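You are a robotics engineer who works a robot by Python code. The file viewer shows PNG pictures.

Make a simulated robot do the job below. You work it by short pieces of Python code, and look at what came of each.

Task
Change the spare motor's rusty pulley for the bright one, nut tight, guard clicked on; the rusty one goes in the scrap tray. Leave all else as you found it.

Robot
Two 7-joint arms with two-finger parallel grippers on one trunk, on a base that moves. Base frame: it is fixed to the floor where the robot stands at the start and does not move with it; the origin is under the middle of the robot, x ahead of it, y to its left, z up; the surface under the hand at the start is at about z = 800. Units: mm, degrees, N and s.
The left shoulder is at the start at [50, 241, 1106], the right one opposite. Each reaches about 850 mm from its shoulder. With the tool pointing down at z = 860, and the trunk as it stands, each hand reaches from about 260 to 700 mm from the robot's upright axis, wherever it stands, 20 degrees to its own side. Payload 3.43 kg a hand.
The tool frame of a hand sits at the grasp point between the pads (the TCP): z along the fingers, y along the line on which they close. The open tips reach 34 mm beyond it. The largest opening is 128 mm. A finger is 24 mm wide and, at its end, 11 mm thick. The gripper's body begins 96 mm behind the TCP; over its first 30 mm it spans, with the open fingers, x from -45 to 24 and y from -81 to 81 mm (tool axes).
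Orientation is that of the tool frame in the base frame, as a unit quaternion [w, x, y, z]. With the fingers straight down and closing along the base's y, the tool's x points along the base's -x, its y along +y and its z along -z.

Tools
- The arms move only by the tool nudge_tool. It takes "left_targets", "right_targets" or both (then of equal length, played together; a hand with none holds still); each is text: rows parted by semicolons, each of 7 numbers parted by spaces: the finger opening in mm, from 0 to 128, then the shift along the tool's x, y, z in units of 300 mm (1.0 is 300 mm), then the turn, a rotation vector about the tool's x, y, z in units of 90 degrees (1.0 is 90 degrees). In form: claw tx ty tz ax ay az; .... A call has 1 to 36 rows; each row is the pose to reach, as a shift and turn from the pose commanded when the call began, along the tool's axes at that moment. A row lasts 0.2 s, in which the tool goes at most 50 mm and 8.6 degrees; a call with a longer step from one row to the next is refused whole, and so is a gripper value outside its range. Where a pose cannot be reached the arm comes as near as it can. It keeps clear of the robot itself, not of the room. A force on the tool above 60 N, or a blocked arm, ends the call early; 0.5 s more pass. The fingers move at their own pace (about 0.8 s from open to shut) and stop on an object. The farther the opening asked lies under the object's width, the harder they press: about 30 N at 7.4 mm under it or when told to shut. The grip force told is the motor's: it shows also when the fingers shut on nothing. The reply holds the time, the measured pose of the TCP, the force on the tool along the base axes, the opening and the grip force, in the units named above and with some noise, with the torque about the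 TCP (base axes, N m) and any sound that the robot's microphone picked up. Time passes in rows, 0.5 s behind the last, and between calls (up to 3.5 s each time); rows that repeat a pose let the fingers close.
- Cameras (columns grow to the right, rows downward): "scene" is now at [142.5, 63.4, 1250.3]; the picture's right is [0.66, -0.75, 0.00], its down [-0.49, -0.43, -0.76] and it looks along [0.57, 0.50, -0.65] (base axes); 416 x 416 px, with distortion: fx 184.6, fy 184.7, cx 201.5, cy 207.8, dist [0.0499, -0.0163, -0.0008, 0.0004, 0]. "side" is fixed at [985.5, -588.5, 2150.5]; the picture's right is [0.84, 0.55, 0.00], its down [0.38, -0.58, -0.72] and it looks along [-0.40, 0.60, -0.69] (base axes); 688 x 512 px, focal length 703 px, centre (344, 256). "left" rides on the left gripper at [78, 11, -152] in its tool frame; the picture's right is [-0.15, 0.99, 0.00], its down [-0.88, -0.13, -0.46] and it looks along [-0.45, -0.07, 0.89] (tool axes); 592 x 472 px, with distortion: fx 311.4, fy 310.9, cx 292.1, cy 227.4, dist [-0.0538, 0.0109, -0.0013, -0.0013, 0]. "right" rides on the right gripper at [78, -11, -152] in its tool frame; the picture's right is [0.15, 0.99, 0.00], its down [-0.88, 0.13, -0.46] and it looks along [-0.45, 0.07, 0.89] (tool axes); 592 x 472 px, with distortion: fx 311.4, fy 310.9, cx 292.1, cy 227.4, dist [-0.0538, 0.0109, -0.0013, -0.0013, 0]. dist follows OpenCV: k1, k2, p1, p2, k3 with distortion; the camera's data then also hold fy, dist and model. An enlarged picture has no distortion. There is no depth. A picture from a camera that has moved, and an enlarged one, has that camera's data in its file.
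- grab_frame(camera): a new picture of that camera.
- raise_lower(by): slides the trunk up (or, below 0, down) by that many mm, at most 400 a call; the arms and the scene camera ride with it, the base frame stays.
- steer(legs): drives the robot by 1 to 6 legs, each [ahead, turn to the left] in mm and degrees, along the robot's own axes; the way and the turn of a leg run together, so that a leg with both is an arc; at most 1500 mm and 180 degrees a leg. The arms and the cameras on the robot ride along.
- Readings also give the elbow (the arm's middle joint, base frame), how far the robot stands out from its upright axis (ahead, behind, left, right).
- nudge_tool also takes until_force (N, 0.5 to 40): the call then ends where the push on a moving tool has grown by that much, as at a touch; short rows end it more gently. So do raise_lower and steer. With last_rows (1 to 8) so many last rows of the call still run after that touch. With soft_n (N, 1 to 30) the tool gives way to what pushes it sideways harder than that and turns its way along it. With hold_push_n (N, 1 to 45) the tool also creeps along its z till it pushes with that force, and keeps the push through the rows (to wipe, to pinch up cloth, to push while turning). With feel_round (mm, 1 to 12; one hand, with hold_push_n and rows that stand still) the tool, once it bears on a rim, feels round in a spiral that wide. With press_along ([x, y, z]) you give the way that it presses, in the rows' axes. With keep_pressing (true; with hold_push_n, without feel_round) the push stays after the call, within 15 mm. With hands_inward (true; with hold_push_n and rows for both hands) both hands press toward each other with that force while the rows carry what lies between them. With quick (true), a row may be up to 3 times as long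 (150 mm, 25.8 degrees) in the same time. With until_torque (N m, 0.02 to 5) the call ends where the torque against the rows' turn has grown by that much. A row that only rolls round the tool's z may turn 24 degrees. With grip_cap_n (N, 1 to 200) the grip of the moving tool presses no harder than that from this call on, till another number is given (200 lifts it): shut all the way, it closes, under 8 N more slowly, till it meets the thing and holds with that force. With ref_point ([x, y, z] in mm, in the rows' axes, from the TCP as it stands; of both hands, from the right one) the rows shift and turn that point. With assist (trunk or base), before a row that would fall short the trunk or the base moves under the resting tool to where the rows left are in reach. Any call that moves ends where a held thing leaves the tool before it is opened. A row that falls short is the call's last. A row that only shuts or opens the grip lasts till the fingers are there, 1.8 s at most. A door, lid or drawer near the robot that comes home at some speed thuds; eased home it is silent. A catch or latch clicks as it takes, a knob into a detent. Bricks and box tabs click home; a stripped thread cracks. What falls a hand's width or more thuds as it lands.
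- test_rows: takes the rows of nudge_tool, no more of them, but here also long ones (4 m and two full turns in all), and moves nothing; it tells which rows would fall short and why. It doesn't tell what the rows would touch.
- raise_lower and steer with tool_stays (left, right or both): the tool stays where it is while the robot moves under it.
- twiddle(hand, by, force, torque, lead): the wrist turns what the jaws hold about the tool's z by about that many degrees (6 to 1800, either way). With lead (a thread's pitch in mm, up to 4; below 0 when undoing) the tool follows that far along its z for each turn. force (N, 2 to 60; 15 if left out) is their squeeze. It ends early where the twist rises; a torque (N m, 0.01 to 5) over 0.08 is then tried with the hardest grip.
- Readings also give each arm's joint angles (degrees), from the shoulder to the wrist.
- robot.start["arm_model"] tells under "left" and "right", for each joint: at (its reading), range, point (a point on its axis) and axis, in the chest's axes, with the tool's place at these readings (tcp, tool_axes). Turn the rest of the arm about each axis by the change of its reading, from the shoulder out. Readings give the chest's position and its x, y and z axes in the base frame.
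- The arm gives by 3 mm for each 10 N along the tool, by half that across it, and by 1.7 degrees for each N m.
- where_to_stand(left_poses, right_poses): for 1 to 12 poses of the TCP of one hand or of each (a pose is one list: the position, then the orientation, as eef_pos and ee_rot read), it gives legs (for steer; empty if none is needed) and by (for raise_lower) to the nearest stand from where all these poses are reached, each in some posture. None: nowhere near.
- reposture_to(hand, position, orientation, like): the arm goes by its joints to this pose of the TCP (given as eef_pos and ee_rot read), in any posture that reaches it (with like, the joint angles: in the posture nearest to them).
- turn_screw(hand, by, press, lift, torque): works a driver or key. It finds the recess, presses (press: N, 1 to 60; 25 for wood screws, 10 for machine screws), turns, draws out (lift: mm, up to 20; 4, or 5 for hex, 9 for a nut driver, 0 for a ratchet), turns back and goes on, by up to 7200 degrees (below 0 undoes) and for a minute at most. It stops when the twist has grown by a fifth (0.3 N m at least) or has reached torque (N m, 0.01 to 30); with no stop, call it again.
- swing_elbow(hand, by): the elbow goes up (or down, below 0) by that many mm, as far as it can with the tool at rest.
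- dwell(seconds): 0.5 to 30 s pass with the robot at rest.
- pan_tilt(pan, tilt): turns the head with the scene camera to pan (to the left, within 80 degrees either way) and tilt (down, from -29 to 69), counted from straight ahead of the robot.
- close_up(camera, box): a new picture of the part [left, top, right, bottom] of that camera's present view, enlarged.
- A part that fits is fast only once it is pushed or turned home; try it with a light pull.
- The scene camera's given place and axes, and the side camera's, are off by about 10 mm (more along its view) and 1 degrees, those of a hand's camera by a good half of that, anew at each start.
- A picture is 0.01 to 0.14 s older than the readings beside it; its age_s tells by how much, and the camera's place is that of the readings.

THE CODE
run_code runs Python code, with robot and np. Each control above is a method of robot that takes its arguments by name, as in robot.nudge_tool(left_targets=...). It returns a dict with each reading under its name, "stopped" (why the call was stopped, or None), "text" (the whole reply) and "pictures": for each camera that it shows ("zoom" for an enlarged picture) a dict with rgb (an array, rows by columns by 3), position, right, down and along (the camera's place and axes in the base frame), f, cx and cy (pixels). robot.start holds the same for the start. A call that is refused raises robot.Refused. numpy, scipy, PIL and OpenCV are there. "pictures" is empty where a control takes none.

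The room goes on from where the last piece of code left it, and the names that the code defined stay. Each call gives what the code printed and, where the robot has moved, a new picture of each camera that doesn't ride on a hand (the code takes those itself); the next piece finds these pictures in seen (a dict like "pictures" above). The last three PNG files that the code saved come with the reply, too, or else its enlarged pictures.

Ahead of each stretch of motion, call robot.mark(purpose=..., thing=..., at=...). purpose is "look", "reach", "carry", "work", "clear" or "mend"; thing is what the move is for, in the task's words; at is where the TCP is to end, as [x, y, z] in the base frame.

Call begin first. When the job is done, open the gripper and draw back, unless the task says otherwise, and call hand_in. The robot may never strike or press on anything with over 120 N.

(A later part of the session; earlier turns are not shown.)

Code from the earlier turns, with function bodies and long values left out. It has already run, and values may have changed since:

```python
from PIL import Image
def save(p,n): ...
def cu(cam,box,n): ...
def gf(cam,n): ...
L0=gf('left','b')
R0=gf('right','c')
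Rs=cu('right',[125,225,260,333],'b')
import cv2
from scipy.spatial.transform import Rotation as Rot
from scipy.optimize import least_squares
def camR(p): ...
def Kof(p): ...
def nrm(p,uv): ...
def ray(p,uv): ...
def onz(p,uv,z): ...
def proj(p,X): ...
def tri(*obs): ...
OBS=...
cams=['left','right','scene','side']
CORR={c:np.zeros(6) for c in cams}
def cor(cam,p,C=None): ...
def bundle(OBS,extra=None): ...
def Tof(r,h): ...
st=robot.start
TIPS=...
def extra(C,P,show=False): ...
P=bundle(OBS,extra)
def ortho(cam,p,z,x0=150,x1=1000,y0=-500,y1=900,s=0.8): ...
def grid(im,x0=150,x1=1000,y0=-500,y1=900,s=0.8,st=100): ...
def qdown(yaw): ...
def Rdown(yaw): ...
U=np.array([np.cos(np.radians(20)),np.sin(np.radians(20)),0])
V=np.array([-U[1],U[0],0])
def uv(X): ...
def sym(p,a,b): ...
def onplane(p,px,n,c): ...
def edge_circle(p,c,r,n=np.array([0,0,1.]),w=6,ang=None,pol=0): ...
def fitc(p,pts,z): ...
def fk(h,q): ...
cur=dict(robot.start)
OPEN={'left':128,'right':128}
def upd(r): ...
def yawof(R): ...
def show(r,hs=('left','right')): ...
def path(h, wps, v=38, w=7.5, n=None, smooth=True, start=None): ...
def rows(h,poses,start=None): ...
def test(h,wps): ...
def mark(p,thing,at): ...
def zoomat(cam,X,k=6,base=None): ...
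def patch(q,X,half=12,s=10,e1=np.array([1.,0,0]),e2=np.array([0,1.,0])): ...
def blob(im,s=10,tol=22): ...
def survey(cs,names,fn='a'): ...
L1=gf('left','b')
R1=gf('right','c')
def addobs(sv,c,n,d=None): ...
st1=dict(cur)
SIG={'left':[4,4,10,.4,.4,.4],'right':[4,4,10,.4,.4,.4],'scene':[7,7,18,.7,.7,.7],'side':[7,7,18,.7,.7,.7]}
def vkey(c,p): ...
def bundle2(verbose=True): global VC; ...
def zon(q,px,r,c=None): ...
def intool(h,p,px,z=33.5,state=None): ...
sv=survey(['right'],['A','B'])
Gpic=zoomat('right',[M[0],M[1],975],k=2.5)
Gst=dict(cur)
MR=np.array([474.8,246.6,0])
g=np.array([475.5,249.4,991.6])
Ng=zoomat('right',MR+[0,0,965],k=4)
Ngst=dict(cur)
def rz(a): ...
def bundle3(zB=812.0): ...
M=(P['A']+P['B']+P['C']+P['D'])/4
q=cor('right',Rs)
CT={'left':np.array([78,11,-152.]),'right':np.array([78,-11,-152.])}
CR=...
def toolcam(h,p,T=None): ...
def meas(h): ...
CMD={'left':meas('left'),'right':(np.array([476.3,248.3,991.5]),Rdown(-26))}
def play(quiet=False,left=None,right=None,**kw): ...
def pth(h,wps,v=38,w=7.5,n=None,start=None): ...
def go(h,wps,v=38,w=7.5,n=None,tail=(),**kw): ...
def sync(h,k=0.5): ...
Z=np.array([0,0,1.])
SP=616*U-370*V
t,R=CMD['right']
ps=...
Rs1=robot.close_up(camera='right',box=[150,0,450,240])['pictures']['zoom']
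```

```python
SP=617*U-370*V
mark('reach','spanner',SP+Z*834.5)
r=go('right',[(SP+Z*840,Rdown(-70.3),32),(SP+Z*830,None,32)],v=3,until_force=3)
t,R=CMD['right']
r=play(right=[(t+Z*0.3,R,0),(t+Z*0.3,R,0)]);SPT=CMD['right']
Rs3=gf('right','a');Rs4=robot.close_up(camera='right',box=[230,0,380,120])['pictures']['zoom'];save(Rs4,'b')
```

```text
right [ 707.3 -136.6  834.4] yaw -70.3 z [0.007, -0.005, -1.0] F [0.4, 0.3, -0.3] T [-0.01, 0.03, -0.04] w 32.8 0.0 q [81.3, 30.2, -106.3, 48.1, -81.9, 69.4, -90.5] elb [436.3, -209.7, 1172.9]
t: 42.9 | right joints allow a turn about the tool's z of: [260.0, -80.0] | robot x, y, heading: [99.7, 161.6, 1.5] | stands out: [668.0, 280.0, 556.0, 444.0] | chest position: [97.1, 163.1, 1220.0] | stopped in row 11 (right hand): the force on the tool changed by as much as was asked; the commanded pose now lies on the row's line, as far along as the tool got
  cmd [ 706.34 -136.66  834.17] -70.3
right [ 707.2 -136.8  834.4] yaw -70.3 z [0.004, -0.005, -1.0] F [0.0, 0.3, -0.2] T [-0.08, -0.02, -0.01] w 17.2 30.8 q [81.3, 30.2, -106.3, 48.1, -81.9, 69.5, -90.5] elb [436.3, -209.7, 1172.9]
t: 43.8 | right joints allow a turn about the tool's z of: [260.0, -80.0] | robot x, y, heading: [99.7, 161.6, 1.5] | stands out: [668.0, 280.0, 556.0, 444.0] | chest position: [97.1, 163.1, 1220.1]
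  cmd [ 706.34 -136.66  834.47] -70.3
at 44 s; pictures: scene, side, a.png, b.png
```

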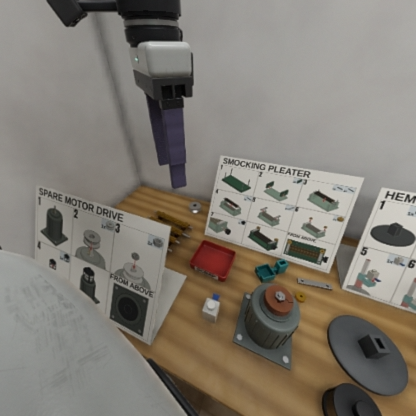

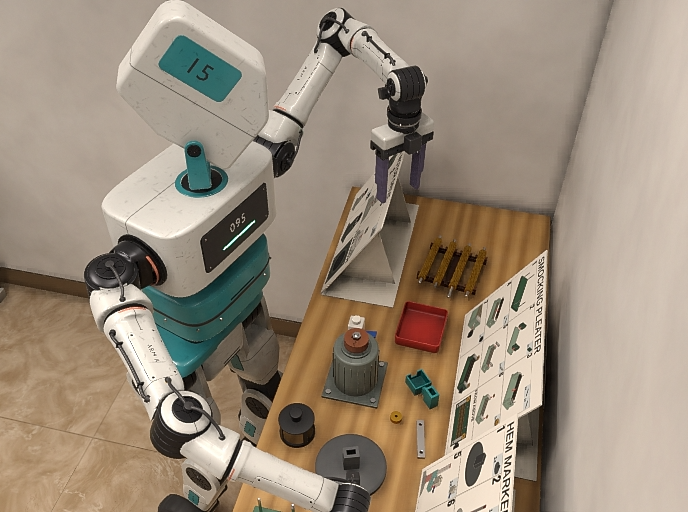

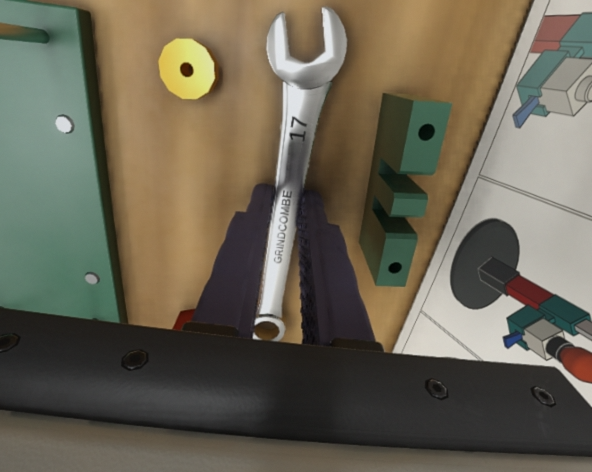

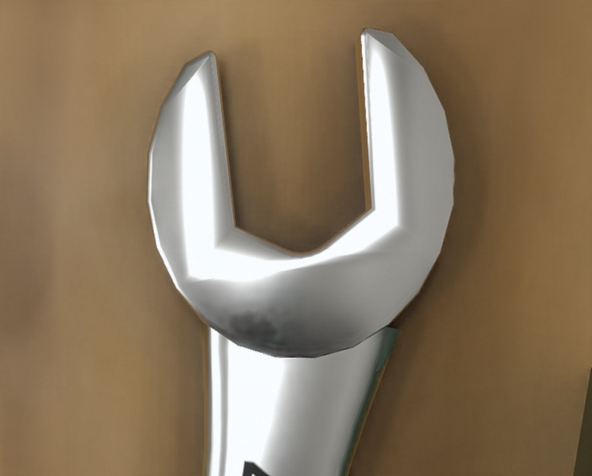

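```python
q=toolcam('right',Rs4)
a1,a2,b1,b2=[onz(q,u,27) for u in [(215,56),(235,226),(362,35),(374,208)]]
jd=(a1-a2)+(b1-b2);jd/=np.linalg.norm(jd);jn=np.array([-jd[1],jd[0],0]);J=(a2+b2)/2+jd*5.1
print(a1,a2,b1,b2,'width',(b1-a1)@jn,(b2-a2)@jn,'J',J,'ang',np.degrees(np.arctan2(jd[1],jd[0])),'notch',(onz(q,(305,257),27)-J)@jd)
JA=np.degrees(np.arctan2(jd[1],jd[0]))
def dirv(a): return np.array([np.cos(np.radians(a)),np.sin(np.radians(a)),0])
def span_pose(a,back,z,C):
    R=Rdown(a-180+JA);p=C-back*dirv(a)-R@np.array([J[0],J[1],0]);p[2]=z;return p,R
p,R=span_pose(140,28,997,M);print(p,yawof(R),R@jd)
t,R0_=CMD['right']
mark('carry','spanner',p)
r=go('right',[(t+Z*25,None,0),(t+Z*85-5*U,None,0),((t+p)/2*[1,1,0]+Z*990,Rdown(-62),0),(p-20*dirv(140)+Z*6,R,0),(p,R,0)],v=32)
sync('right',.7)
Rs5=robot.close_up(camera='right',box=[210,0,400,152])['pictures']['zoom'];save(Rs5,'a');Ds5=zoomat('side',M+Z*960-20*dirv(140));save(Ds5,'b');Ss5=zoomat('scene',M+Z*960-20*dirv(140));save(Ss5,'c')
```

```text
[100.8  -15.55  27.  ] [ 83.25 -10.46  27.  ] [105.58   1.77  27.  ] [87.94  6.86 27.  ] width 17.966619039890972 17.94542277049847 J [90.5  -3.22 27.  ] ang -16.140830598982788 notch -9.62449360184701
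[550.71 156.29 997.  ] -56.14083059898278 [-0.77  0.64  0.  ]
right [549.1 155.6 996.1] yaw -56.2 z [0.004, 0.003, -1.0] F [0.7, -0.1, -1.1] T [-0.01, -0.01, 0.0] w 17.2 29.8 q [100.8, 14.4, -101.3, 90.4, -79.7, 81.4, -47.9] elb [457.4, -127.6, 1272.7]
t: 47.3 | right joints allow a turn about the tool's z of: [240.0, -120.0] | robot x, y, heading: [99.7, 161.6, 1.5] | stands out: [519.0, 280.0, 556.0, 360.0] | chest position: [97.3, 163.0, 1220.1]
  cmd [550.71 156.29 997.  ] -56.1
  sync [-0.81  0.41 -0.62] [ 0.13 -0.19 -0.16]
at 47 s; pictures: scene, side, a.png, b.png, c.png
```

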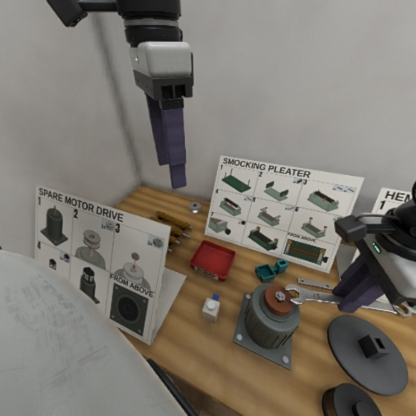

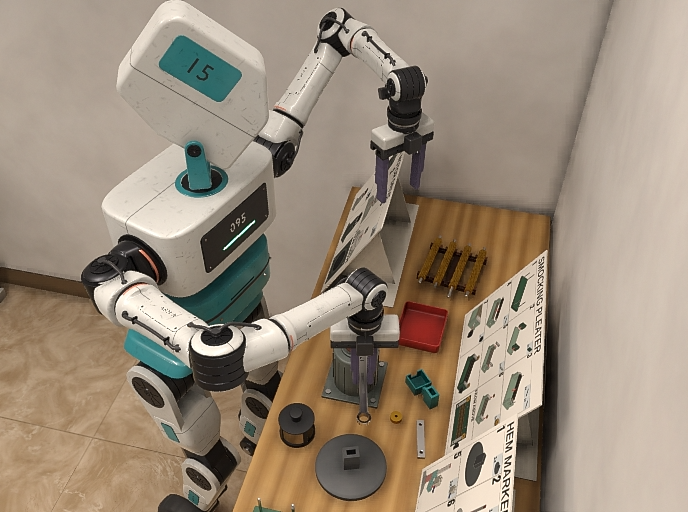

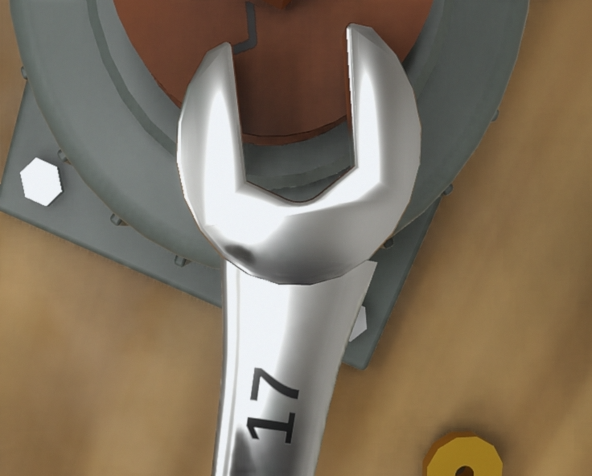

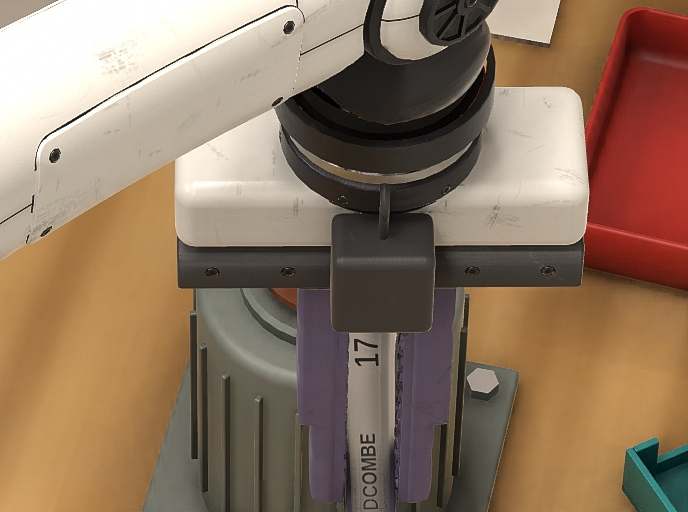

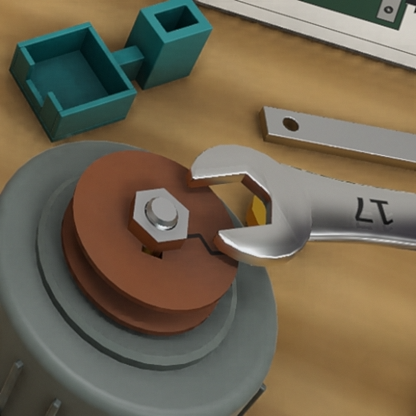

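```python
q=toolcam('right',Rs5);print([onz(q,u,27) for u in [(230,45),(246,181),(347,28),(356,166)]])
q=toolcam('right',Rs5,CMD['right']);s=cor('scene',Ss5)
jd_=dirv(140);jn_=dirv(230)
c=onz(q,(286,11),957);print('nut corner',(c-M)@jd_,(c-M)@jn_)
print('pulley',fitc(q,[(114,3),(130,57),(165,117),(265,135),(330,122),(415,48),(432,3)],957))
for a,b in [((356,166),(243,172)),((348,28),(190,179)),((230,45),(217,231))]:
    X,e=tri((q,a),(s,b));print(X,e,(X-M)@jd_,(X-M)@jn_)
print(fitc(s,edge_circle(s,M+Z*957,27,w=4,ang=np.arange(20,250,5)),957))
pts=edge_circle(q,M+Z*957,27,w=10,ang=np.r_[245:290:2,352:385:2]);print(fitc(q,pts,957))
```

```text
[array([100.86, -15.75,  27.  ]), array([ 83.17, -10.63,  27.  ]), array([105.69,   1.61,  27.  ]), array([87.95,  6.63, 27.  ])]
nut corner -8.832999894259284 -0.6546013781544808
pulley (array([479.01, 243.46,  25.46]), np.float64(0.24803347721921298))
[506.83 233.17 968.25] [0.41 0.41] -32.79058773304276 -8.616355920102954
[492.75 245.49 967.15] [0.43 0.43] -14.086999912908551 -8.999434956908493
[480.89 231.34 968.51] [0.49 0.49] -14.095814543856736 9.457925998205699
(array([475.38, 247.07,  27.02]), np.float64(0.056527101372454425))
(array([476.07, 247.29,  26.61]), np.float64(0.1436182530666521))
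at 47 s; pictures: none, as the robot has not moved
```

```python
MS=M-0.4*jn_
mark('work','nut',span_pose(140,0,993.5,MS)[0])
r=go('right',[(*span_pose(140,22,993.5,MS),0),(*span_pose(140,-2,993.5,MS),0)],v=3.5,until_force=4)
Rs5=robot.close_up(camera='right',box=[210,0,400,152])['pictures']['zoom'];save(Rs5,'a');Ss5=zoomat('scene',M+Z*960-20*dirv(140));save(Ss5,'c')
```

```text
right [542.5 163.1 992.7] yaw -56.1 z [0.001, 0.002, -1.0] F [0.3, -0.7, -0.5] T [-0.03, -0.02, 0.03] w 17.2 30.1 q [100.5, 13.5, -101.3, 90.9, -80.0, 81.1, -46.6] elb [459.3, -123.6, 1270.2]
t: 49.0 | right joints allow a turn about the tool's z of: [240.0, -120.0] | robot x, y, heading: [99.6, 161.6, 1.5] | stands out: [513.0, 280.0, 556.0, 354.0] | chest position: [97.3, 163.0, 1220.0] | stopped in row 6 (right hand): the force on the tool changed by as much as was asked; the commanded pose now lies on the row's line, as far along as the tool got
  cmd [542.83 163.75 993.5 ] -56.1
at 49 s; pictures: scene, side, a.png, c.png
```

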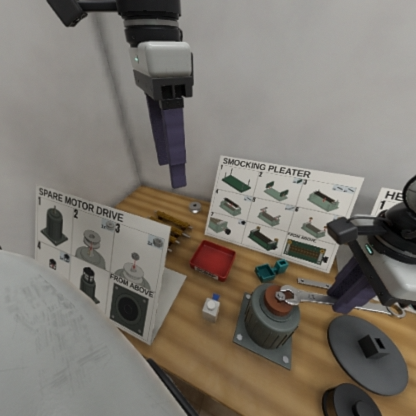

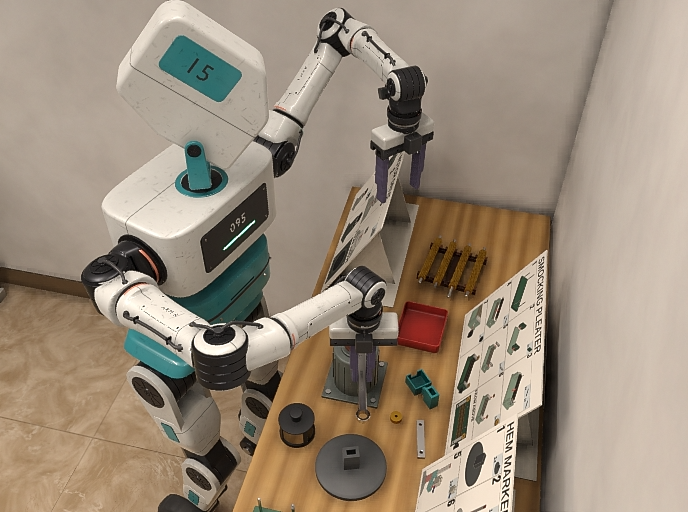

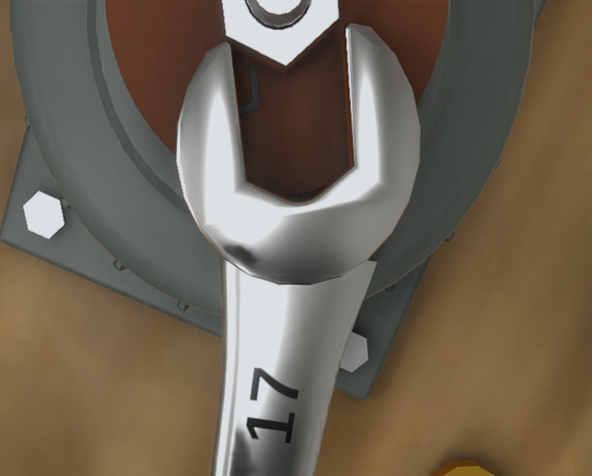

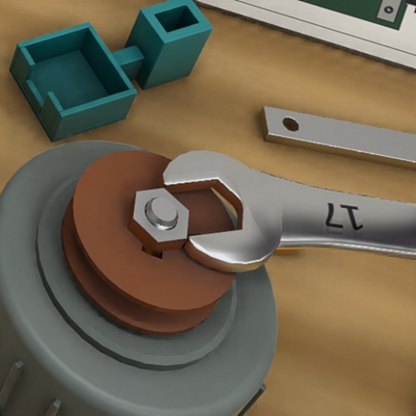

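```python
q=toolcam('right',Rs5);n1,n2,n3=[onz(q,u,27.5) for u in [(224.5,36),(286,66),(339,18)]];print(((n1+n3)/2-J)@jn,(n2-J)@jn,(n2-J)@jd)
MS=M+0.6*jn_
r=go('right',[(*span_pose(140,17,993.7,MS),0),(*span_pose(140,-2,993.7,MS),0)],v=3.5,until_force=5)
Rs5=robot.close_up(camera='right',box=[210,0,400,152])['pictures']['zoom'];save(Rs5,'a');Ss5=zoomat('scene',M+Z*960-20*dirv(140));save(Ss5,'c')
```

```text
-1.0190214624137321 -0.9107409454618697 9.716136420084952
right [528.9 174.7 992.8] yaw -56.2 z [0.001, -0.003, -1.0] F [2.3, -0.8, -1.0] T [0.03, -0.06, -0.1] w 17.2 29.8 q [100.6, 12.1, -101.0, 92.4, -79.9, 81.0, -43.6] elb [456.5, -110.2, 1273.4]
t: 50.7 | right joints allow a turn about the tool's z of: [220.0, -130.0] | robot x, y, heading: [99.7, 161.6, 1.5] | stands out: [499.0, 280.0, 556.0, 345.0] | chest position: [97.3, 163.0, 1220.1]
  cmd [527.35 175.12 993.7 ] -56.1
at 51 s; pictures: scene, side, a.png, c.png
```

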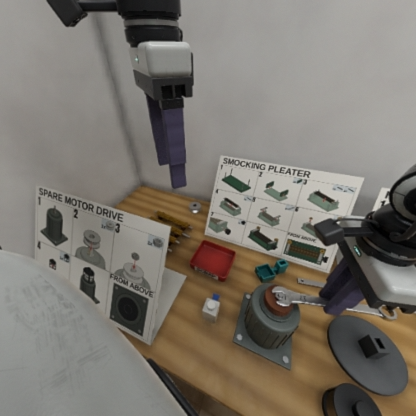

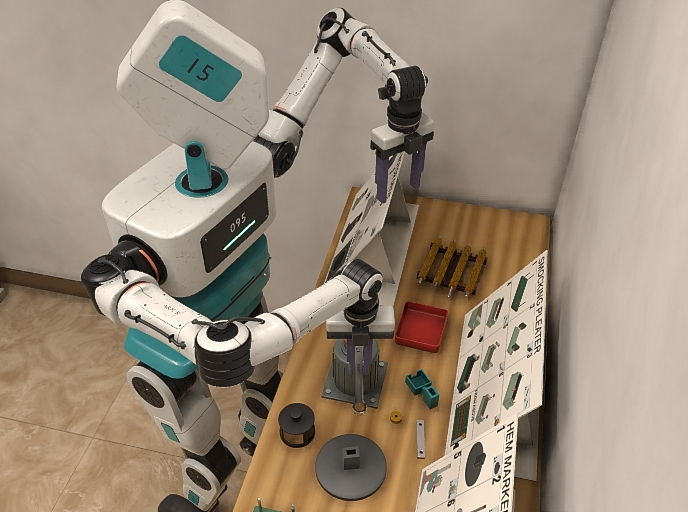

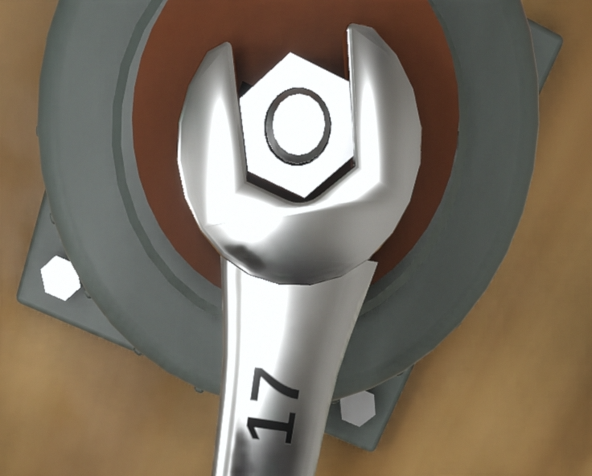

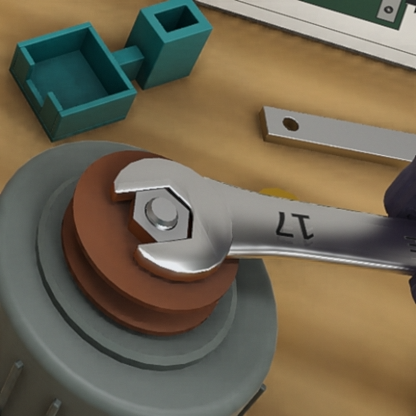

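```python
def nutT(r,h='right'):
    t,_=Tof(r,h);return r[h+'_wrist_torque'][2]+np.cross((t-M)/1000,r[h+'_force'])[2]
def arc(a0,a1,step,back=-1.2,z0=993.7,**kw):
    n=max(1,int(np.ceil(abs(a1-a0)/step)))
    r=play(right=[(*span_pose(a,back,z0,MS),0) for a in np.linspace(a0,a1,n+1)[1:]],**kw);print('  a',a1,'torque at nut %.2f'%nutT(r));return r
def jawpic(fn='a'):
    p=robot.close_up(camera='right',box=[210,0,400,152])['pictures']['zoom'];s=zoomat('scene',M+Z*960-20*dirv(140))
    Image.fromarray(np.hstack([p['rgb'],cv2.resize(s['rgb'],(476,476))])).save(fn+'.png');return p,s
mark('work','nut',span_pose(185,-1.2,993.7,MS)[0])
r=arc(140,150,2,until_force=22);jawpic('a')
if not r['stopped'] and abs(nutT(r))<1.6:
    r=arc(150,156,2,until_force=18);jawpic('b')
```

```text
right [539.  181.5 993.6] yaw -47.3 z [-0.007, -0.006, -1.0] F [-3.5, -3.6, -1.4] T [-0.13, 0.11, -0.75] w 17.6 30.1 q [99.7, 9.9, -100.3, 88.1, -79.7, 82.3, -54.5] elb [459.5, -102.4, 1266.1]
t: 52.1 | right joints allow a turn about the tool's z of: [250.0, -110.0] | robot x, y, heading: [99.7, 161.6, 1.5] | stands out: [507.0, 280.0, 556.0, 334.0] | chest position: [97.0, 162.8, 1220.0]
  cmd [539.77 184.77 993.7 ] -46.1
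  a 150 torque at nut -1.21
right [546.4 191.2 992.7] yaw -41.0 z [-0.008, -0.01, -1.0] F [-2.9, -4.6, -1.2] T [-0.07, 0.08, -0.46] w 17.6 30.2 q [99.1, 8.3, -99.9, 85.2, -79.9, 82.9, -61.9] elb [461.7, -91.1, 1266.3]
t: 53.1 | right joints allow a turn about the tool's z of: [240.0, -110.0] | robot x, y, heading: [99.7, 161.6, 1.5] | stands out: [511.0, 280.0, 556.0, 326.0] | chest position: [97.0, 162.6, 1220.0]
  cmd [545.95 191.8  993.7 ] -40.1
  a 156 torque at nut -0.95
at 53 s; pictures: scene, side, a.png, b.png
```

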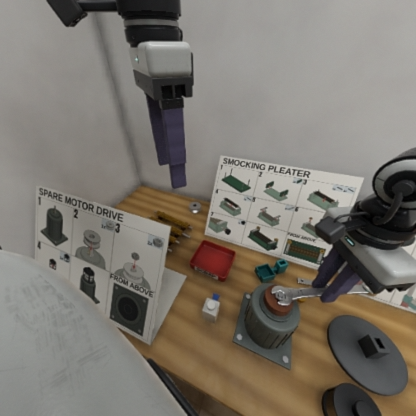

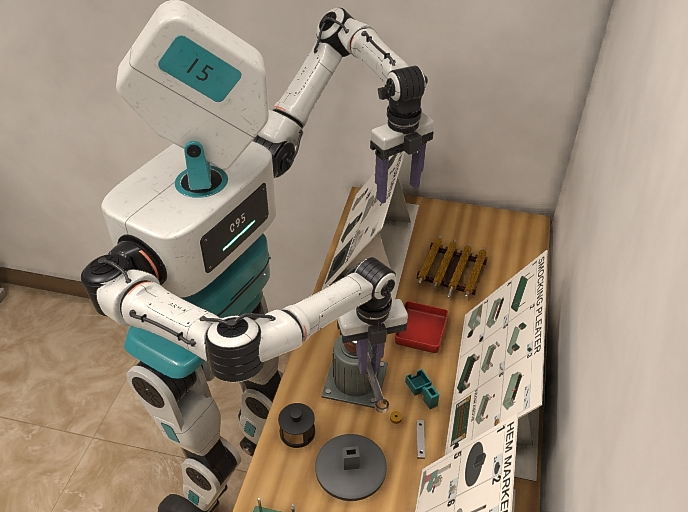

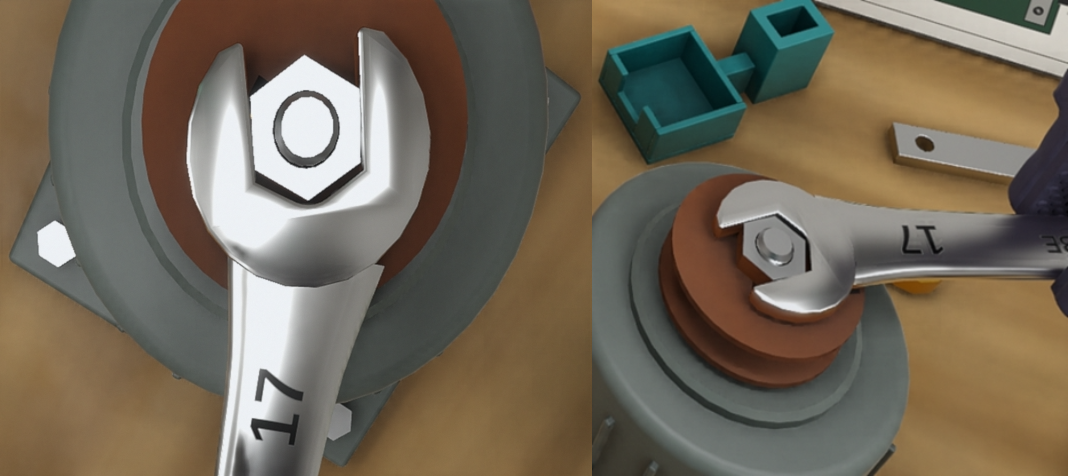

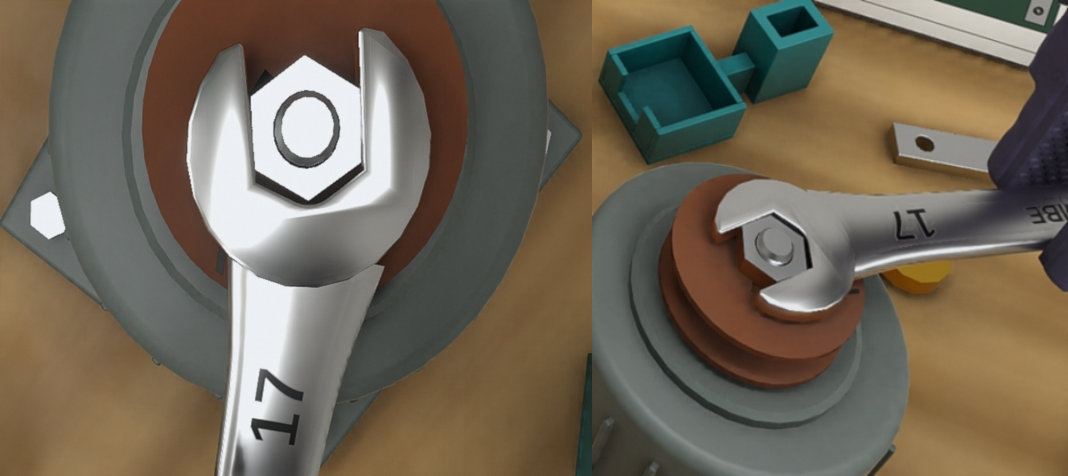

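```python
r=arc(156,192,3,until_force=15);p,s=jawpic('a')
```

```text
right [564.8 244.3 991.6] yaw -4.0 z [0.002, -0.002, -1.0] F [1.9, 1.5, -0.1] T [-0.02, -0.04, -0.15] w 17.3 29.8 q [96.5, -2.1, -97.4, 70.6, -81.5, 84.9, -102.4] elb [459.0, -32.8, 1253.5]
t: 55.9 | right joints allow a turn about the tool's z of: [280.0, -70.0] | robot x, y, heading: [99.7, 161.6, 1.5] | stands out: [516.0, 280.0, 557.0, 293.0] | chest position: [97.5, 163.4, 1220.1]
  cmd [565.11 243.61 993.7 ] -4.1
  a 192 torque at nut -0.01
at 56 s; pictures: scene, side, a.png
```

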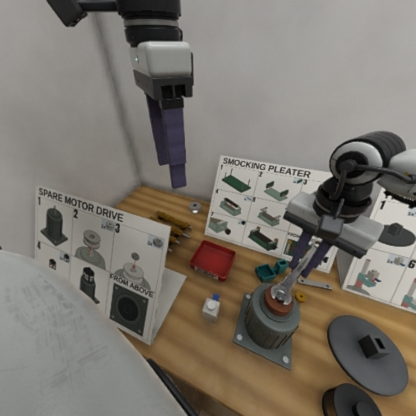

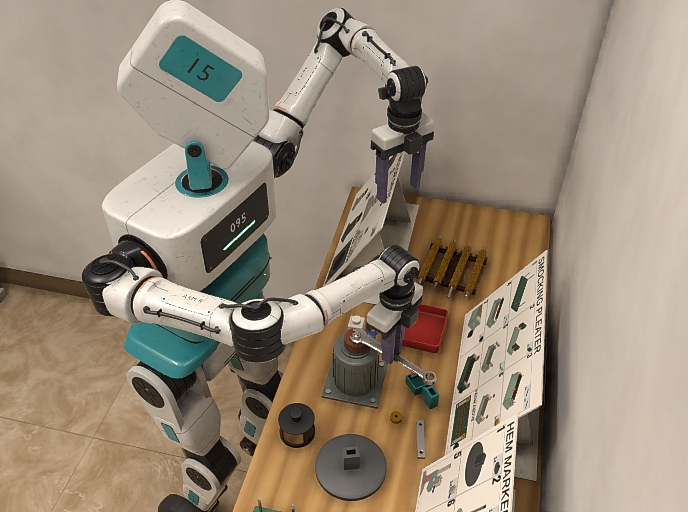

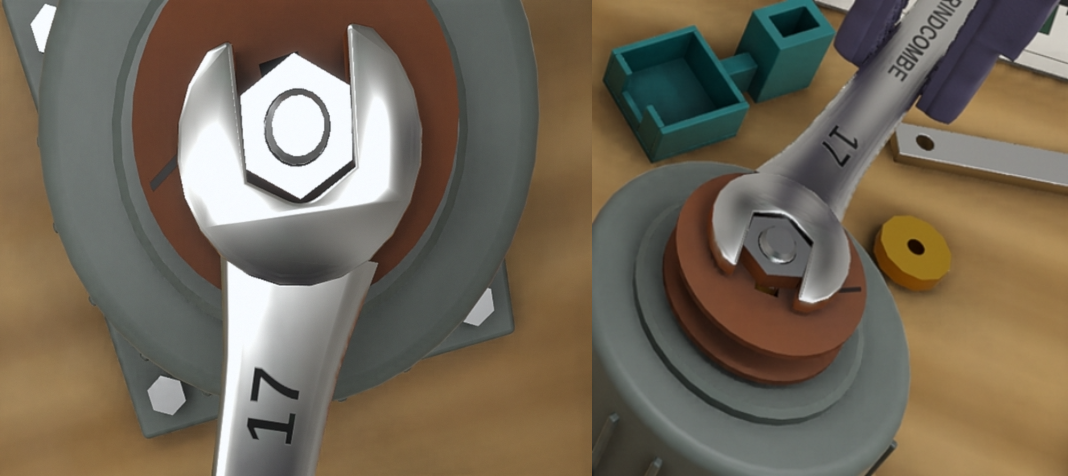

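```python
sync('left',.5)
PARK=(np.array([590,-50,1010.]),Rdown(-56))
mark('clear','spanner',span_pose(190,28,1000,MS)[0])
r=go('right',[(*span_pose(190,10,994.5,MS),0),(*span_pose(190,28,1000,MS),0)],v=10,quiet=True)
pr=pth('right',[([600,190,1010],Rdown(-15),0),(*PARK,0)],v=40)
pl=pth('left',[([450,400,1180],Rdown(-32),60),(M+[0,15,1070],Rdown(-50),32),(M+Z*1030,Rdown(-52),30),(M+Z*1003,None,30)],v=30)
k=3;pl=[(*CMD['left'],80)]*k+pl;pr+=[pr[-1]]*(len(pl)-len(pr))
print([int(np.linalg.norm((a[0]-b[0])[:2])) for a,b in zip(pl,pr)])
mark('reach','nut',M+Z*1003)
r=play(left=pl,right=pr);sync('left',.6)
def hexfit(q,c,a0,w=8):
    g=cv2.GaussianBlur(q['rgb'].astype(np.float32),(0,0),1.0);pts=[];ns=[]
    for k in range(6):
        n=dirv(a0+30+60*k);tt=dirv(a0+120+60*k)
        for s_ in np.linspace(-3,3,7):
            rr=np.arange(6.8,10.3,.04);W=c+s_*tt+rr[:,None]*n;u=proj(q,W).astype(np.float32)
            v=cv2.remap(g,u[None,:,0],u[None,:,1],cv2.INTER_LINEAR)[0];m=-(v[6:,2]-v[:-6,2]);i=m.argmax()
            if m[i]>4: pts.append(W[i+3]);ns.append(30+60*k)
    pts=np.array(pts);ns=np.array(ns)
    s=least_squares(lambda x:(pts[:,0]-x[0])*np.cos(np.radians(x[2]+ns))+(pts[:,1]-x[1])*np.sin(np.radians(x[2]+ns))-x[3],[c[0],c[1],a0,8.5],loss='cauchy',f_scale=.1)
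    return s.x,np.median(np.abs(s.fun)),len(pts)
Ln=zoomat('left',M+Z*962,k=4);save(Ln,'a');q=toolcam('left',Ln,CMD['left'])
c,e=fitc(q,edge_circle(q,M+Z*957,27,w=16),957);print(c,e)
print(hexfit(q,np.array([c[0],c[1],965.2]),8))
s=cor('scene',zoomat('scene',M+Z*960));save(s,'b')
```

```text
sync [ 0.8  -0.42 -0.62] [-0.01  0.03 -0.03]
[314, 347, 379, 398, 402, 409, 417, 426, 417, 392, 368, 349, 333, 321, 318, 318]
left [ 473.5  277.5 1089.5] yaw -47.0 z [-0.002, -0.004, -1.0] F [0.0, 0.2, 0.0] T [0.02, -0.02, -0.02] w 32.5 0.0 q [-66.6, 146.7, 83.5, 112.4, 110.6, -88.6, 29.0] elb [386.0, 565.2, 1324.0]
right [ 591.7  -48.5 1011.2] yaw -55.8 z [0.0, 0.0, -1.0] F [-0.2, 0.3, -1.5] T [-0.02, -0.05, -0.03] w 17.3 30.3 q [102.5, 44.1, -102.3, 95.7, -81.6, 85.7, -72.2] elb [391.6, -272.4, 1266.7]
t: 60.0 | left hand out of reach, approached as far as the arm can: row 13 (row 13: joint 1, 2 at its end (1 is at the shoulder); short by 23.0 mm and 3.0 degrees) | left joints allow a turn about the tool's z of: [200.0, -140.0] | right joints allow a turn about the tool's z of: [250.0, -100.0] | robot x, y, heading: [99.6, 161.6, 1.5] | stands out: [555.0, 280.0, 454.0, 511.0] | chest position: [96.9, 163.0, 1220.3]
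  cmd [ 476.17  247.65 1003.  ] -52.0
  cmd [ 590.  -50. 1010.] -56.0
  sync [-1.72 30.45 87.29] [-0.17  0.17  4.94]
[473.59 249.73  26.67] 1.2197171055820455
(array([472.27, 249.16,   1.55,   7.35]), np.float64(0.31020773870788787), 16)
at 60 s; pictures: scene, side, a.png, b.png
```

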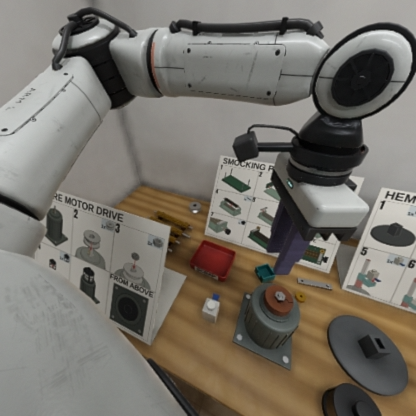

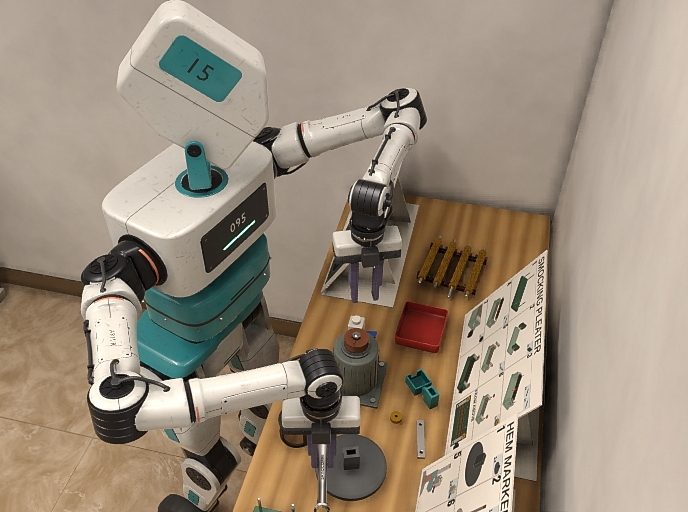

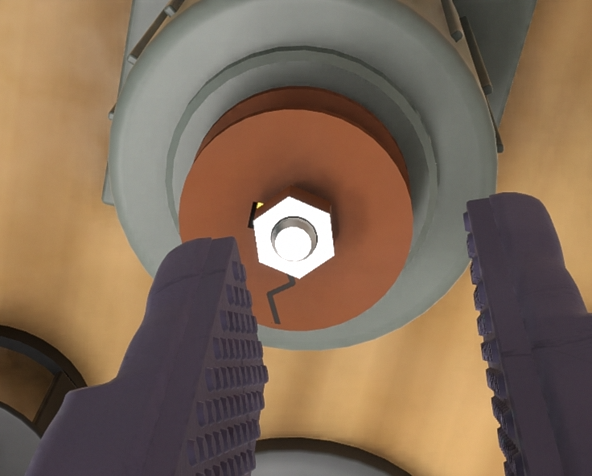

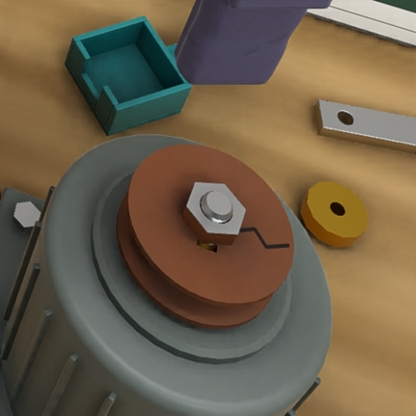

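```python
CMD['left']=meas('left');print(CMD['left'][0],r['stopped'])
test('left',[(M+Z*1003,Rdown(-52),None)])
CH=np.array(cur['chest position']);CA=np.array(cur['chest axes']).T
def fkw(h,q):
    t,R,p=fk(h,q);return CH+CA@t,CA@R,[CH+CA@x for x in p]
q0=np.array(cur['left_joint angles']);print(fkw('left',q0)[0])
def spheres(h,q):
    t,R,p=fkw(h,q);S_=[]
    for s in np.linspace(0.3,1,5): S_.append((*(p[1]+s*(p[3]-p[1])),55 if s<1 else 70))
    for s in np.linspace(0.2,1,6): S_.append((*(p[3]+s*(p[5]-p[3])),48))
    for x,y,z,rr in [(0,0,-170,45),(0,55,-125,40),(0,-55,-125,40),(0,0,-125,42),(-35,0,-115,22),(90,0,-165,32),(0,22,20,18),(0,-22,20,18),(0,25,-40,22),(0,-25,-40,22)]: S_.append((*(t+R@[x,y,z]),rr))
    return np.array(S_)
def sign_d(S_,u0,u1,v0,v1):
    u=S_[:,:3]@U;v=S_[:,:3]@V;z=S_[:,2];d=np.array([u1-u0,263.]);s=np.clip(((u-u0)*d[0]+(z-800)*d[1])/(d@d),0,1)
    return (np.sqrt((u-u0-s*d[0])**2+(z-800-s*d[1])**2+(v-np.clip(v,v0,v1))**2)-S_[:,3]).min()
def head_d(S_):
    X=(S_[5:,:3]-CH)@CA;lo=np.array([-150,-190,-400]);hi=np.array([165,190,420]);return (np.linalg.norm(X-np.clip(X,lo,hi),axis=1)-S_[5:,3]).min()
def evalp(qa,qb,n=15):
    Q=np.linspace(qa,qb,n);T=np.array([fkw('left',q)[0] for q in Q]);SS=[spheres('left',q) for q in Q]
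    d=T[-1]-T[0];s=np.clip((T-T[0])@d/(d@d),0,1);dev=np.linalg.norm(T-T[0]-s[:,None]*d,axis=1).max()
    return dict(len=np.linalg.norm(np.diff(T,axis=0),axis=1).sum(),dev=dev,sink=min(T[0,2],T[-1,2])-T[:,2].min(),sign=min(sign_d(x,385,532,314,734) for x in SS),head=min(head_d(x) for x in SS),wall=min((780-x[:,:3]@V-x[:,3]).min() for x in SS)),T
res=[]
for q1 in (60,80,100):
  for q2 in (82,70,55):
    for q3 in (-70,-85,-100,-115,-130):
      for q4 in (112,125):
        qb=np.array([q1,q2,q3,q4,100,-105,25.]);e,T=evalp(q0,qb,11);t,R,p=fkw('left',qb)
        if e['sign']>50 and e['dev']<175 and e['sink']<30: res.append((e['len']+np.linalg.norm(t-M-Z*1050),qb,e,t,R[:,2],p[3]))
for x in sorted(res,key=lambda x:x[0])[:10]: print(int(x[0]),x[1],{k:int(v) for k,v in x[2].items()},x[3],x[4],x[5])
```

```text
[ 474.45  278.1  1090.29] None
left hand would fall short: row 1 (row 1: joint 1, 2 at its end (1 is at the shoulder); short by 81.0 mm and 4.0 degrees; another posture of the arm reaches the last pose; with assist the robot looks for a place from which the rows are in reach)
[ 474.16  278.76 1089.88]
787 [ 100.   70.  -70.  125.  100. -105.   25.] {'len': 548, 'dev': 147, 'sink': 0, 'sign': 51, 'head': 124, 'wall': 82} [ 464.48  470.29 1134.74] [ 0.21  0.   -0.98] [ 252.33  693.68 1248.57]
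835 [ 100.   82.  -70.  125.  100. -105.   25.] {'len': 538, 'dev': 108, 'sink': 0, 'sign': 53, 'head': 124, 'wall': 77} [ 444.73  532.24 1131.57] [ 0.21  0.01 -0.98] [ 190.81  711.41 1237.79]
860 [ 100.   70.  -70.  112.  100. -105.   25.] {'len': 582, 'dev': 146, 'sink': 0, 'sign': 91, 'head': 124, 'wall': 82} [ 502.87  504.55 1152.02] [ 0.19 -0.06 -0.98] [ 252.33  693.68 1248.57]
872 [ 100.   70.  -85.  112.  100. -105.   25.] {'len': 599, 'dev': 150, 'sink': 12, 'sign': 53, 'head': 124, 'wall': 82} [ 474.33  518.8  1073.57] [-0.05  0.02 -1.  ] [ 254.26  693.35 1243.74]
910 [ 100.   82.  -70.  112.  100. -105.   25.] {'len': 569, 'dev': 106, 'sink': 0, 'sign': 91, 'head': 124, 'wall': 77} [ 475.22  574.23 1147.49] [ 0.21 -0.06 -0.98] [ 190.81  711.41 1237.79]
at 60 s; pictures: scene, side
```

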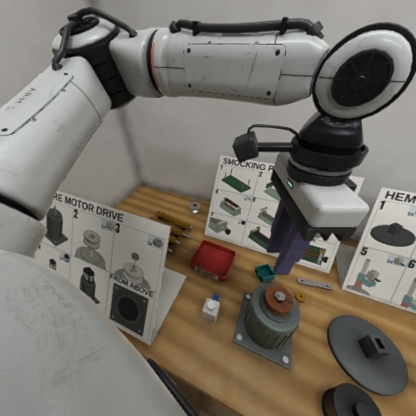

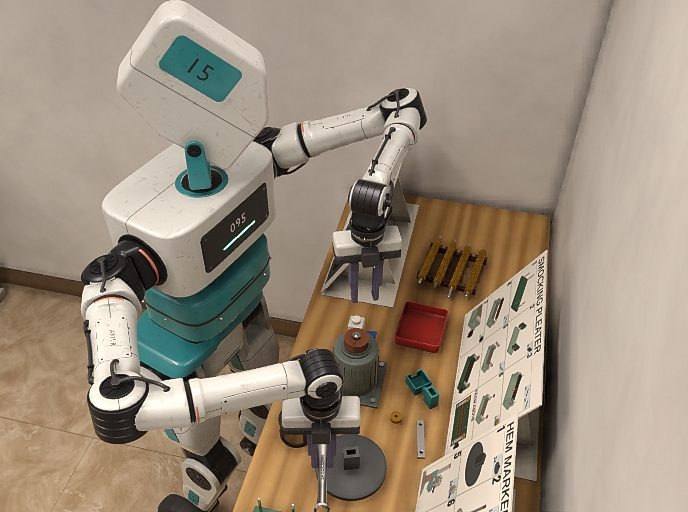

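```python
qb=np.array([104,70,-71,122,98,-103,22.]);e,T=evalp(q0,qb,25);t,R,p=fkw('left',qb);print(e,t,R[:,2],yawof(R))
def quat(R):
    q=Rot.from_matrix(R).as_quat();return [float(q[3]),float(q[0]),float(q[1]),float(q[2])]
assert e['sign']>65 and e['dev']<170
mark('mend','nut',t)
try:
    r=upd(robot.reposture_to(hand='left',position=[float(x) for x in t],orientation=quat(R),like=[float(x) for x in qb]));show(r)
    CMD['left']=meas('left')
    test('left',[([475,380,1150],Rdown(-48),None),(M+[0,15,1070],Rdown(-52),None),(M+Z*1003,None,None)])
except robot.Refused as ex: print('refused',ex)
```

```text
{'len': np.float64(566.5867857332534), 'dev': np.float64(153.36854531120665), 'sink': np.float64(0.0), 'sign': np.float64(80.20815592177706), 'head': np.float64(124.28157956625421), 'wall': np.float64(81.448212427052)} [ 488.55  476.82 1160.74] [ 0.3  -0.01 -0.95] -28.245568508627365
left [ 489.4  478.2 1160.9] yaw -28.1 z [0.302, -0.011, -0.953] F [-1.0, -0.4, -0.4] T [-0.02, -0.04, -0.02] w 32.5 0.1 q [100.6, 69.6, -66.9, 121.8, 97.7, -104.5, 22.1] elb [254.2, 693.2, 1251.5]
right [ 591.2  -47.9 1009.2] yaw -55.8 z [0.0, 0.0, -1.0] F [0.4, 0.1, -2.6] T [-0.02, -0.04, 0.04] w 17.3 30.3 q [102.3, 44.1, -102.2, 95.7, -81.7, 85.8, -72.1] elb [388.5, -270.7, 1263.2]
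t: 65.9 | robot x, y, heading: [99.7, 161.6, 1.5] | stands out: [556.0, 280.0, 592.0, 511.0] | chest position: [97.3, 163.0, 1220.0]
every row is in reach
at 66 s; pictures: scene, side
```

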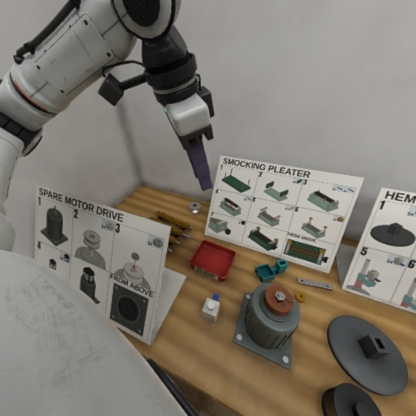

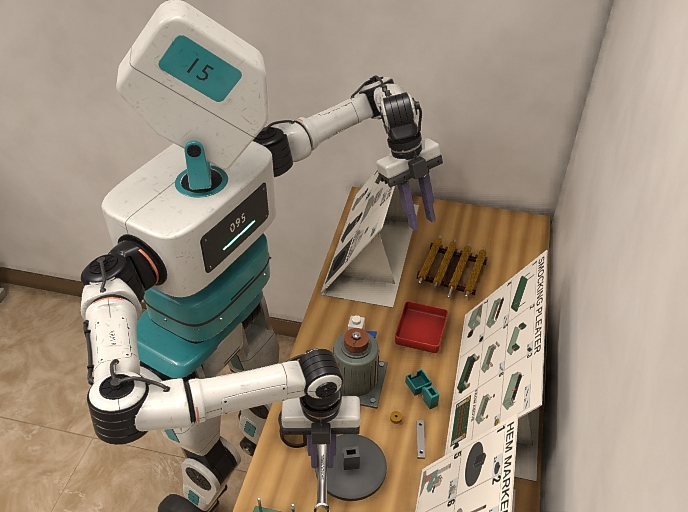

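```python
OPEN['left']=32
mark('reach','nut',M+Z*993)
r=go('left',[([480,360,1135],Rdown(-46),32),(M+[0,12,1060],Rdown(-52),32),(M+Z*1025,None,32),(M+Z*1001,None,32)],v=32)
sync('left',.6)
def look_pulley(h,z=957,c0=None,k=4,fn='a',w=16,ang=None):
    c0=M if c0 is None else c0
    p=zoomat(h,c0*[1,1,0]+Z*(z+4),k=k);save(p,fn);q=toolcam(h,p,CMD[h])
    c,e=fitc(q,edge_circle(q,c0*[1,1,0]+Z*z,27,w=w,ang=ang),z)
    c,e=fitc(q,edge_circle(q,np.array([c[0],c[1],z]),c[2],w=4,ang=ang),z);print('pulley',c,e,'rel',c[:2]-CMD[h][0][:2]);return p,q,c
Ln,q,c=look_pulley('left')
print(hexfit(q,np.array([c[0],c[1],965.2]),8))
save(zoomat('side',M+Z*965),'b')
```

```text
left [474.6 245.4 998.3] yaw -52.2 z [0.0, 0.0, -1.0] F [0.3, -0.3, -0.7] T [0.03, -0.03, 0.0] w 32.5 0.0 q [93.4, 28.0, -90.9, 112.9, 92.9, -89.5, 31.2] elb [421.0, 539.8, 1234.0]
t: 68.6 | left joints allow a turn about the tool's z of: [200.0, -140.0] | robot x, y, heading: [99.7, 161.6, 1.5] | stands out: [556.0, 280.0, 424.0, 510.0] | chest position: [97.3, 163.1, 1220.7]
  cmd [ 476.17  247.65 1001.  ] -52.0
  sync [-0.46 -1.74 -2.78] [ 0.04 -0.02 -0.12]
pulley [474.64 250.41  27.08] 0.0552377312791279 rel [-1.25  3.8 ]
(array([474.68, 250.31,   9.2 ,   8.62]), np.float64(0.011623166390240414), 42)
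at 69 s; pictures: scene, side, a.png, b.png
```

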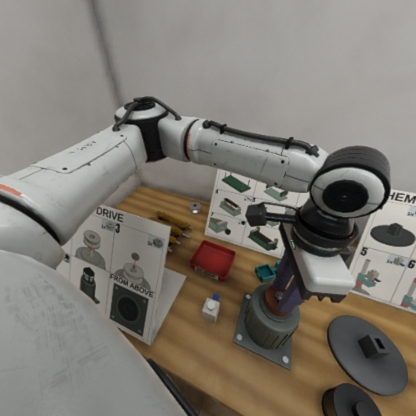

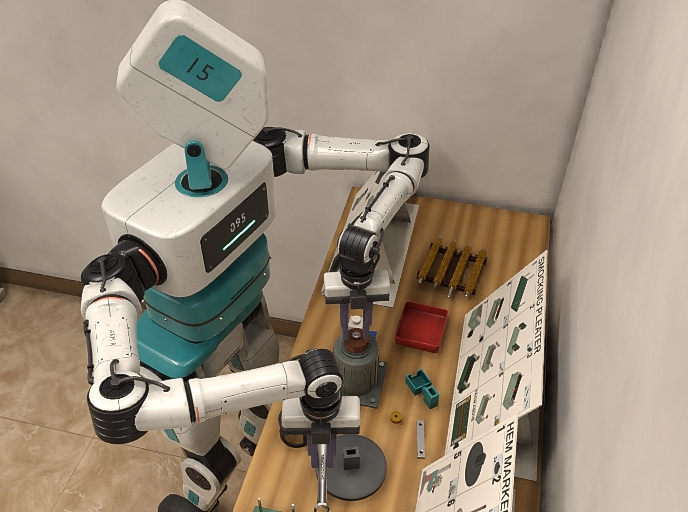

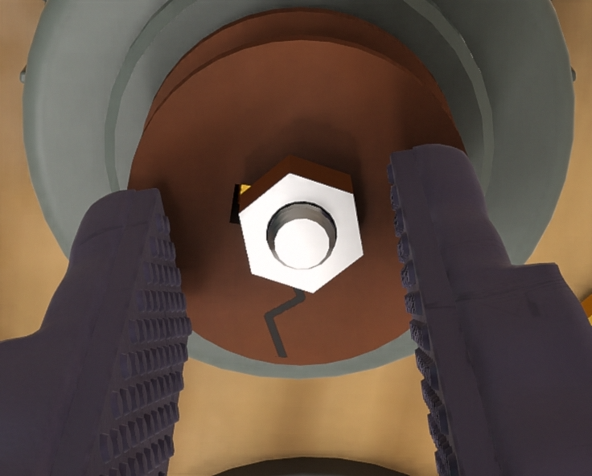

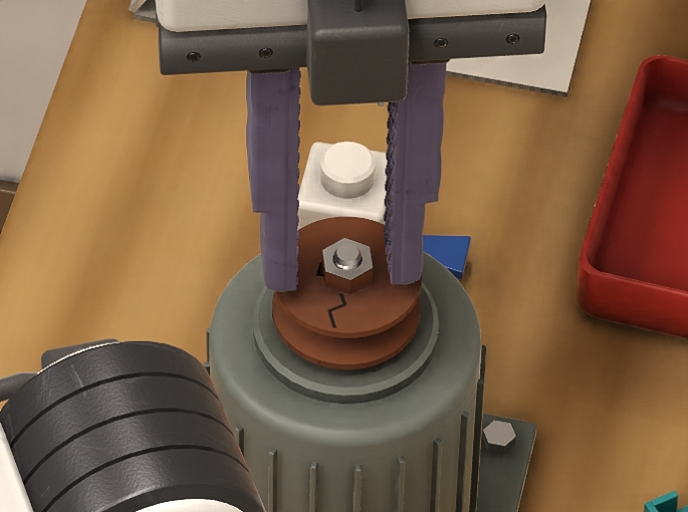

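```python
qt=toolcam('left',Ln);f1,f2=onz(qt,(159,190),33.6),onz(qt,(391,153),33.6);print(f1,f2,onz(qt,(191,326),33.6))
t,R=CMD['left'];print('nut in tool',R.T@(np.array([474.68,250.31,965.2])-t))
g=np.array([474.6,250.2,992.8])
r=go('left',[(g,Rdown(-50.8),28)],v=4)
Ln,q,c=look_pulley('left')
print(hexfit(q,np.array([c[0],c[1],965.2]),9));print(meas('left')[0])
save(zoomat('side',M+Z*965),'b')
```

```text
[ 14.04 -18.22  33.6 ] [14.43 16.1  33.6 ] [ -8.74 -17.85  33.6 ]
nut in tool [ 3.66  1.3  34.14]
left [475.  249.9 993.6] yaw -50.8 z [0.0, 0.0, -1.0] F [0.4, 0.1, 0.2] T [0.0, 0.0, -0.01] w 28.5 0.0 q [92.8, 28.9, -91.3, 113.6, 92.2, -89.1, 32.3] elb [419.5, 544.7, 1233.6]
t: 69.4 | left joints allow a turn about the tool's z of: [200.0, -140.0] | robot x, y, heading: [99.7, 161.6, 1.5] | stands out: [556.0, 280.0, 429.0, 511.0] | chest position: [97.3, 163.1, 1220.7]
  cmd [474.6 250.2 992.8] -50.8
pulley [476.83 249.68  26.61] 0.21859483062472407 rel [ 2.23 -0.52]
(array([478.53, 250.18,   9.51,   8.57]), np.float64(0.03889451910839181), 22)
[475.74 250.67 993.41]
at 69 s; pictures: scene, side, a.png, b.png
```

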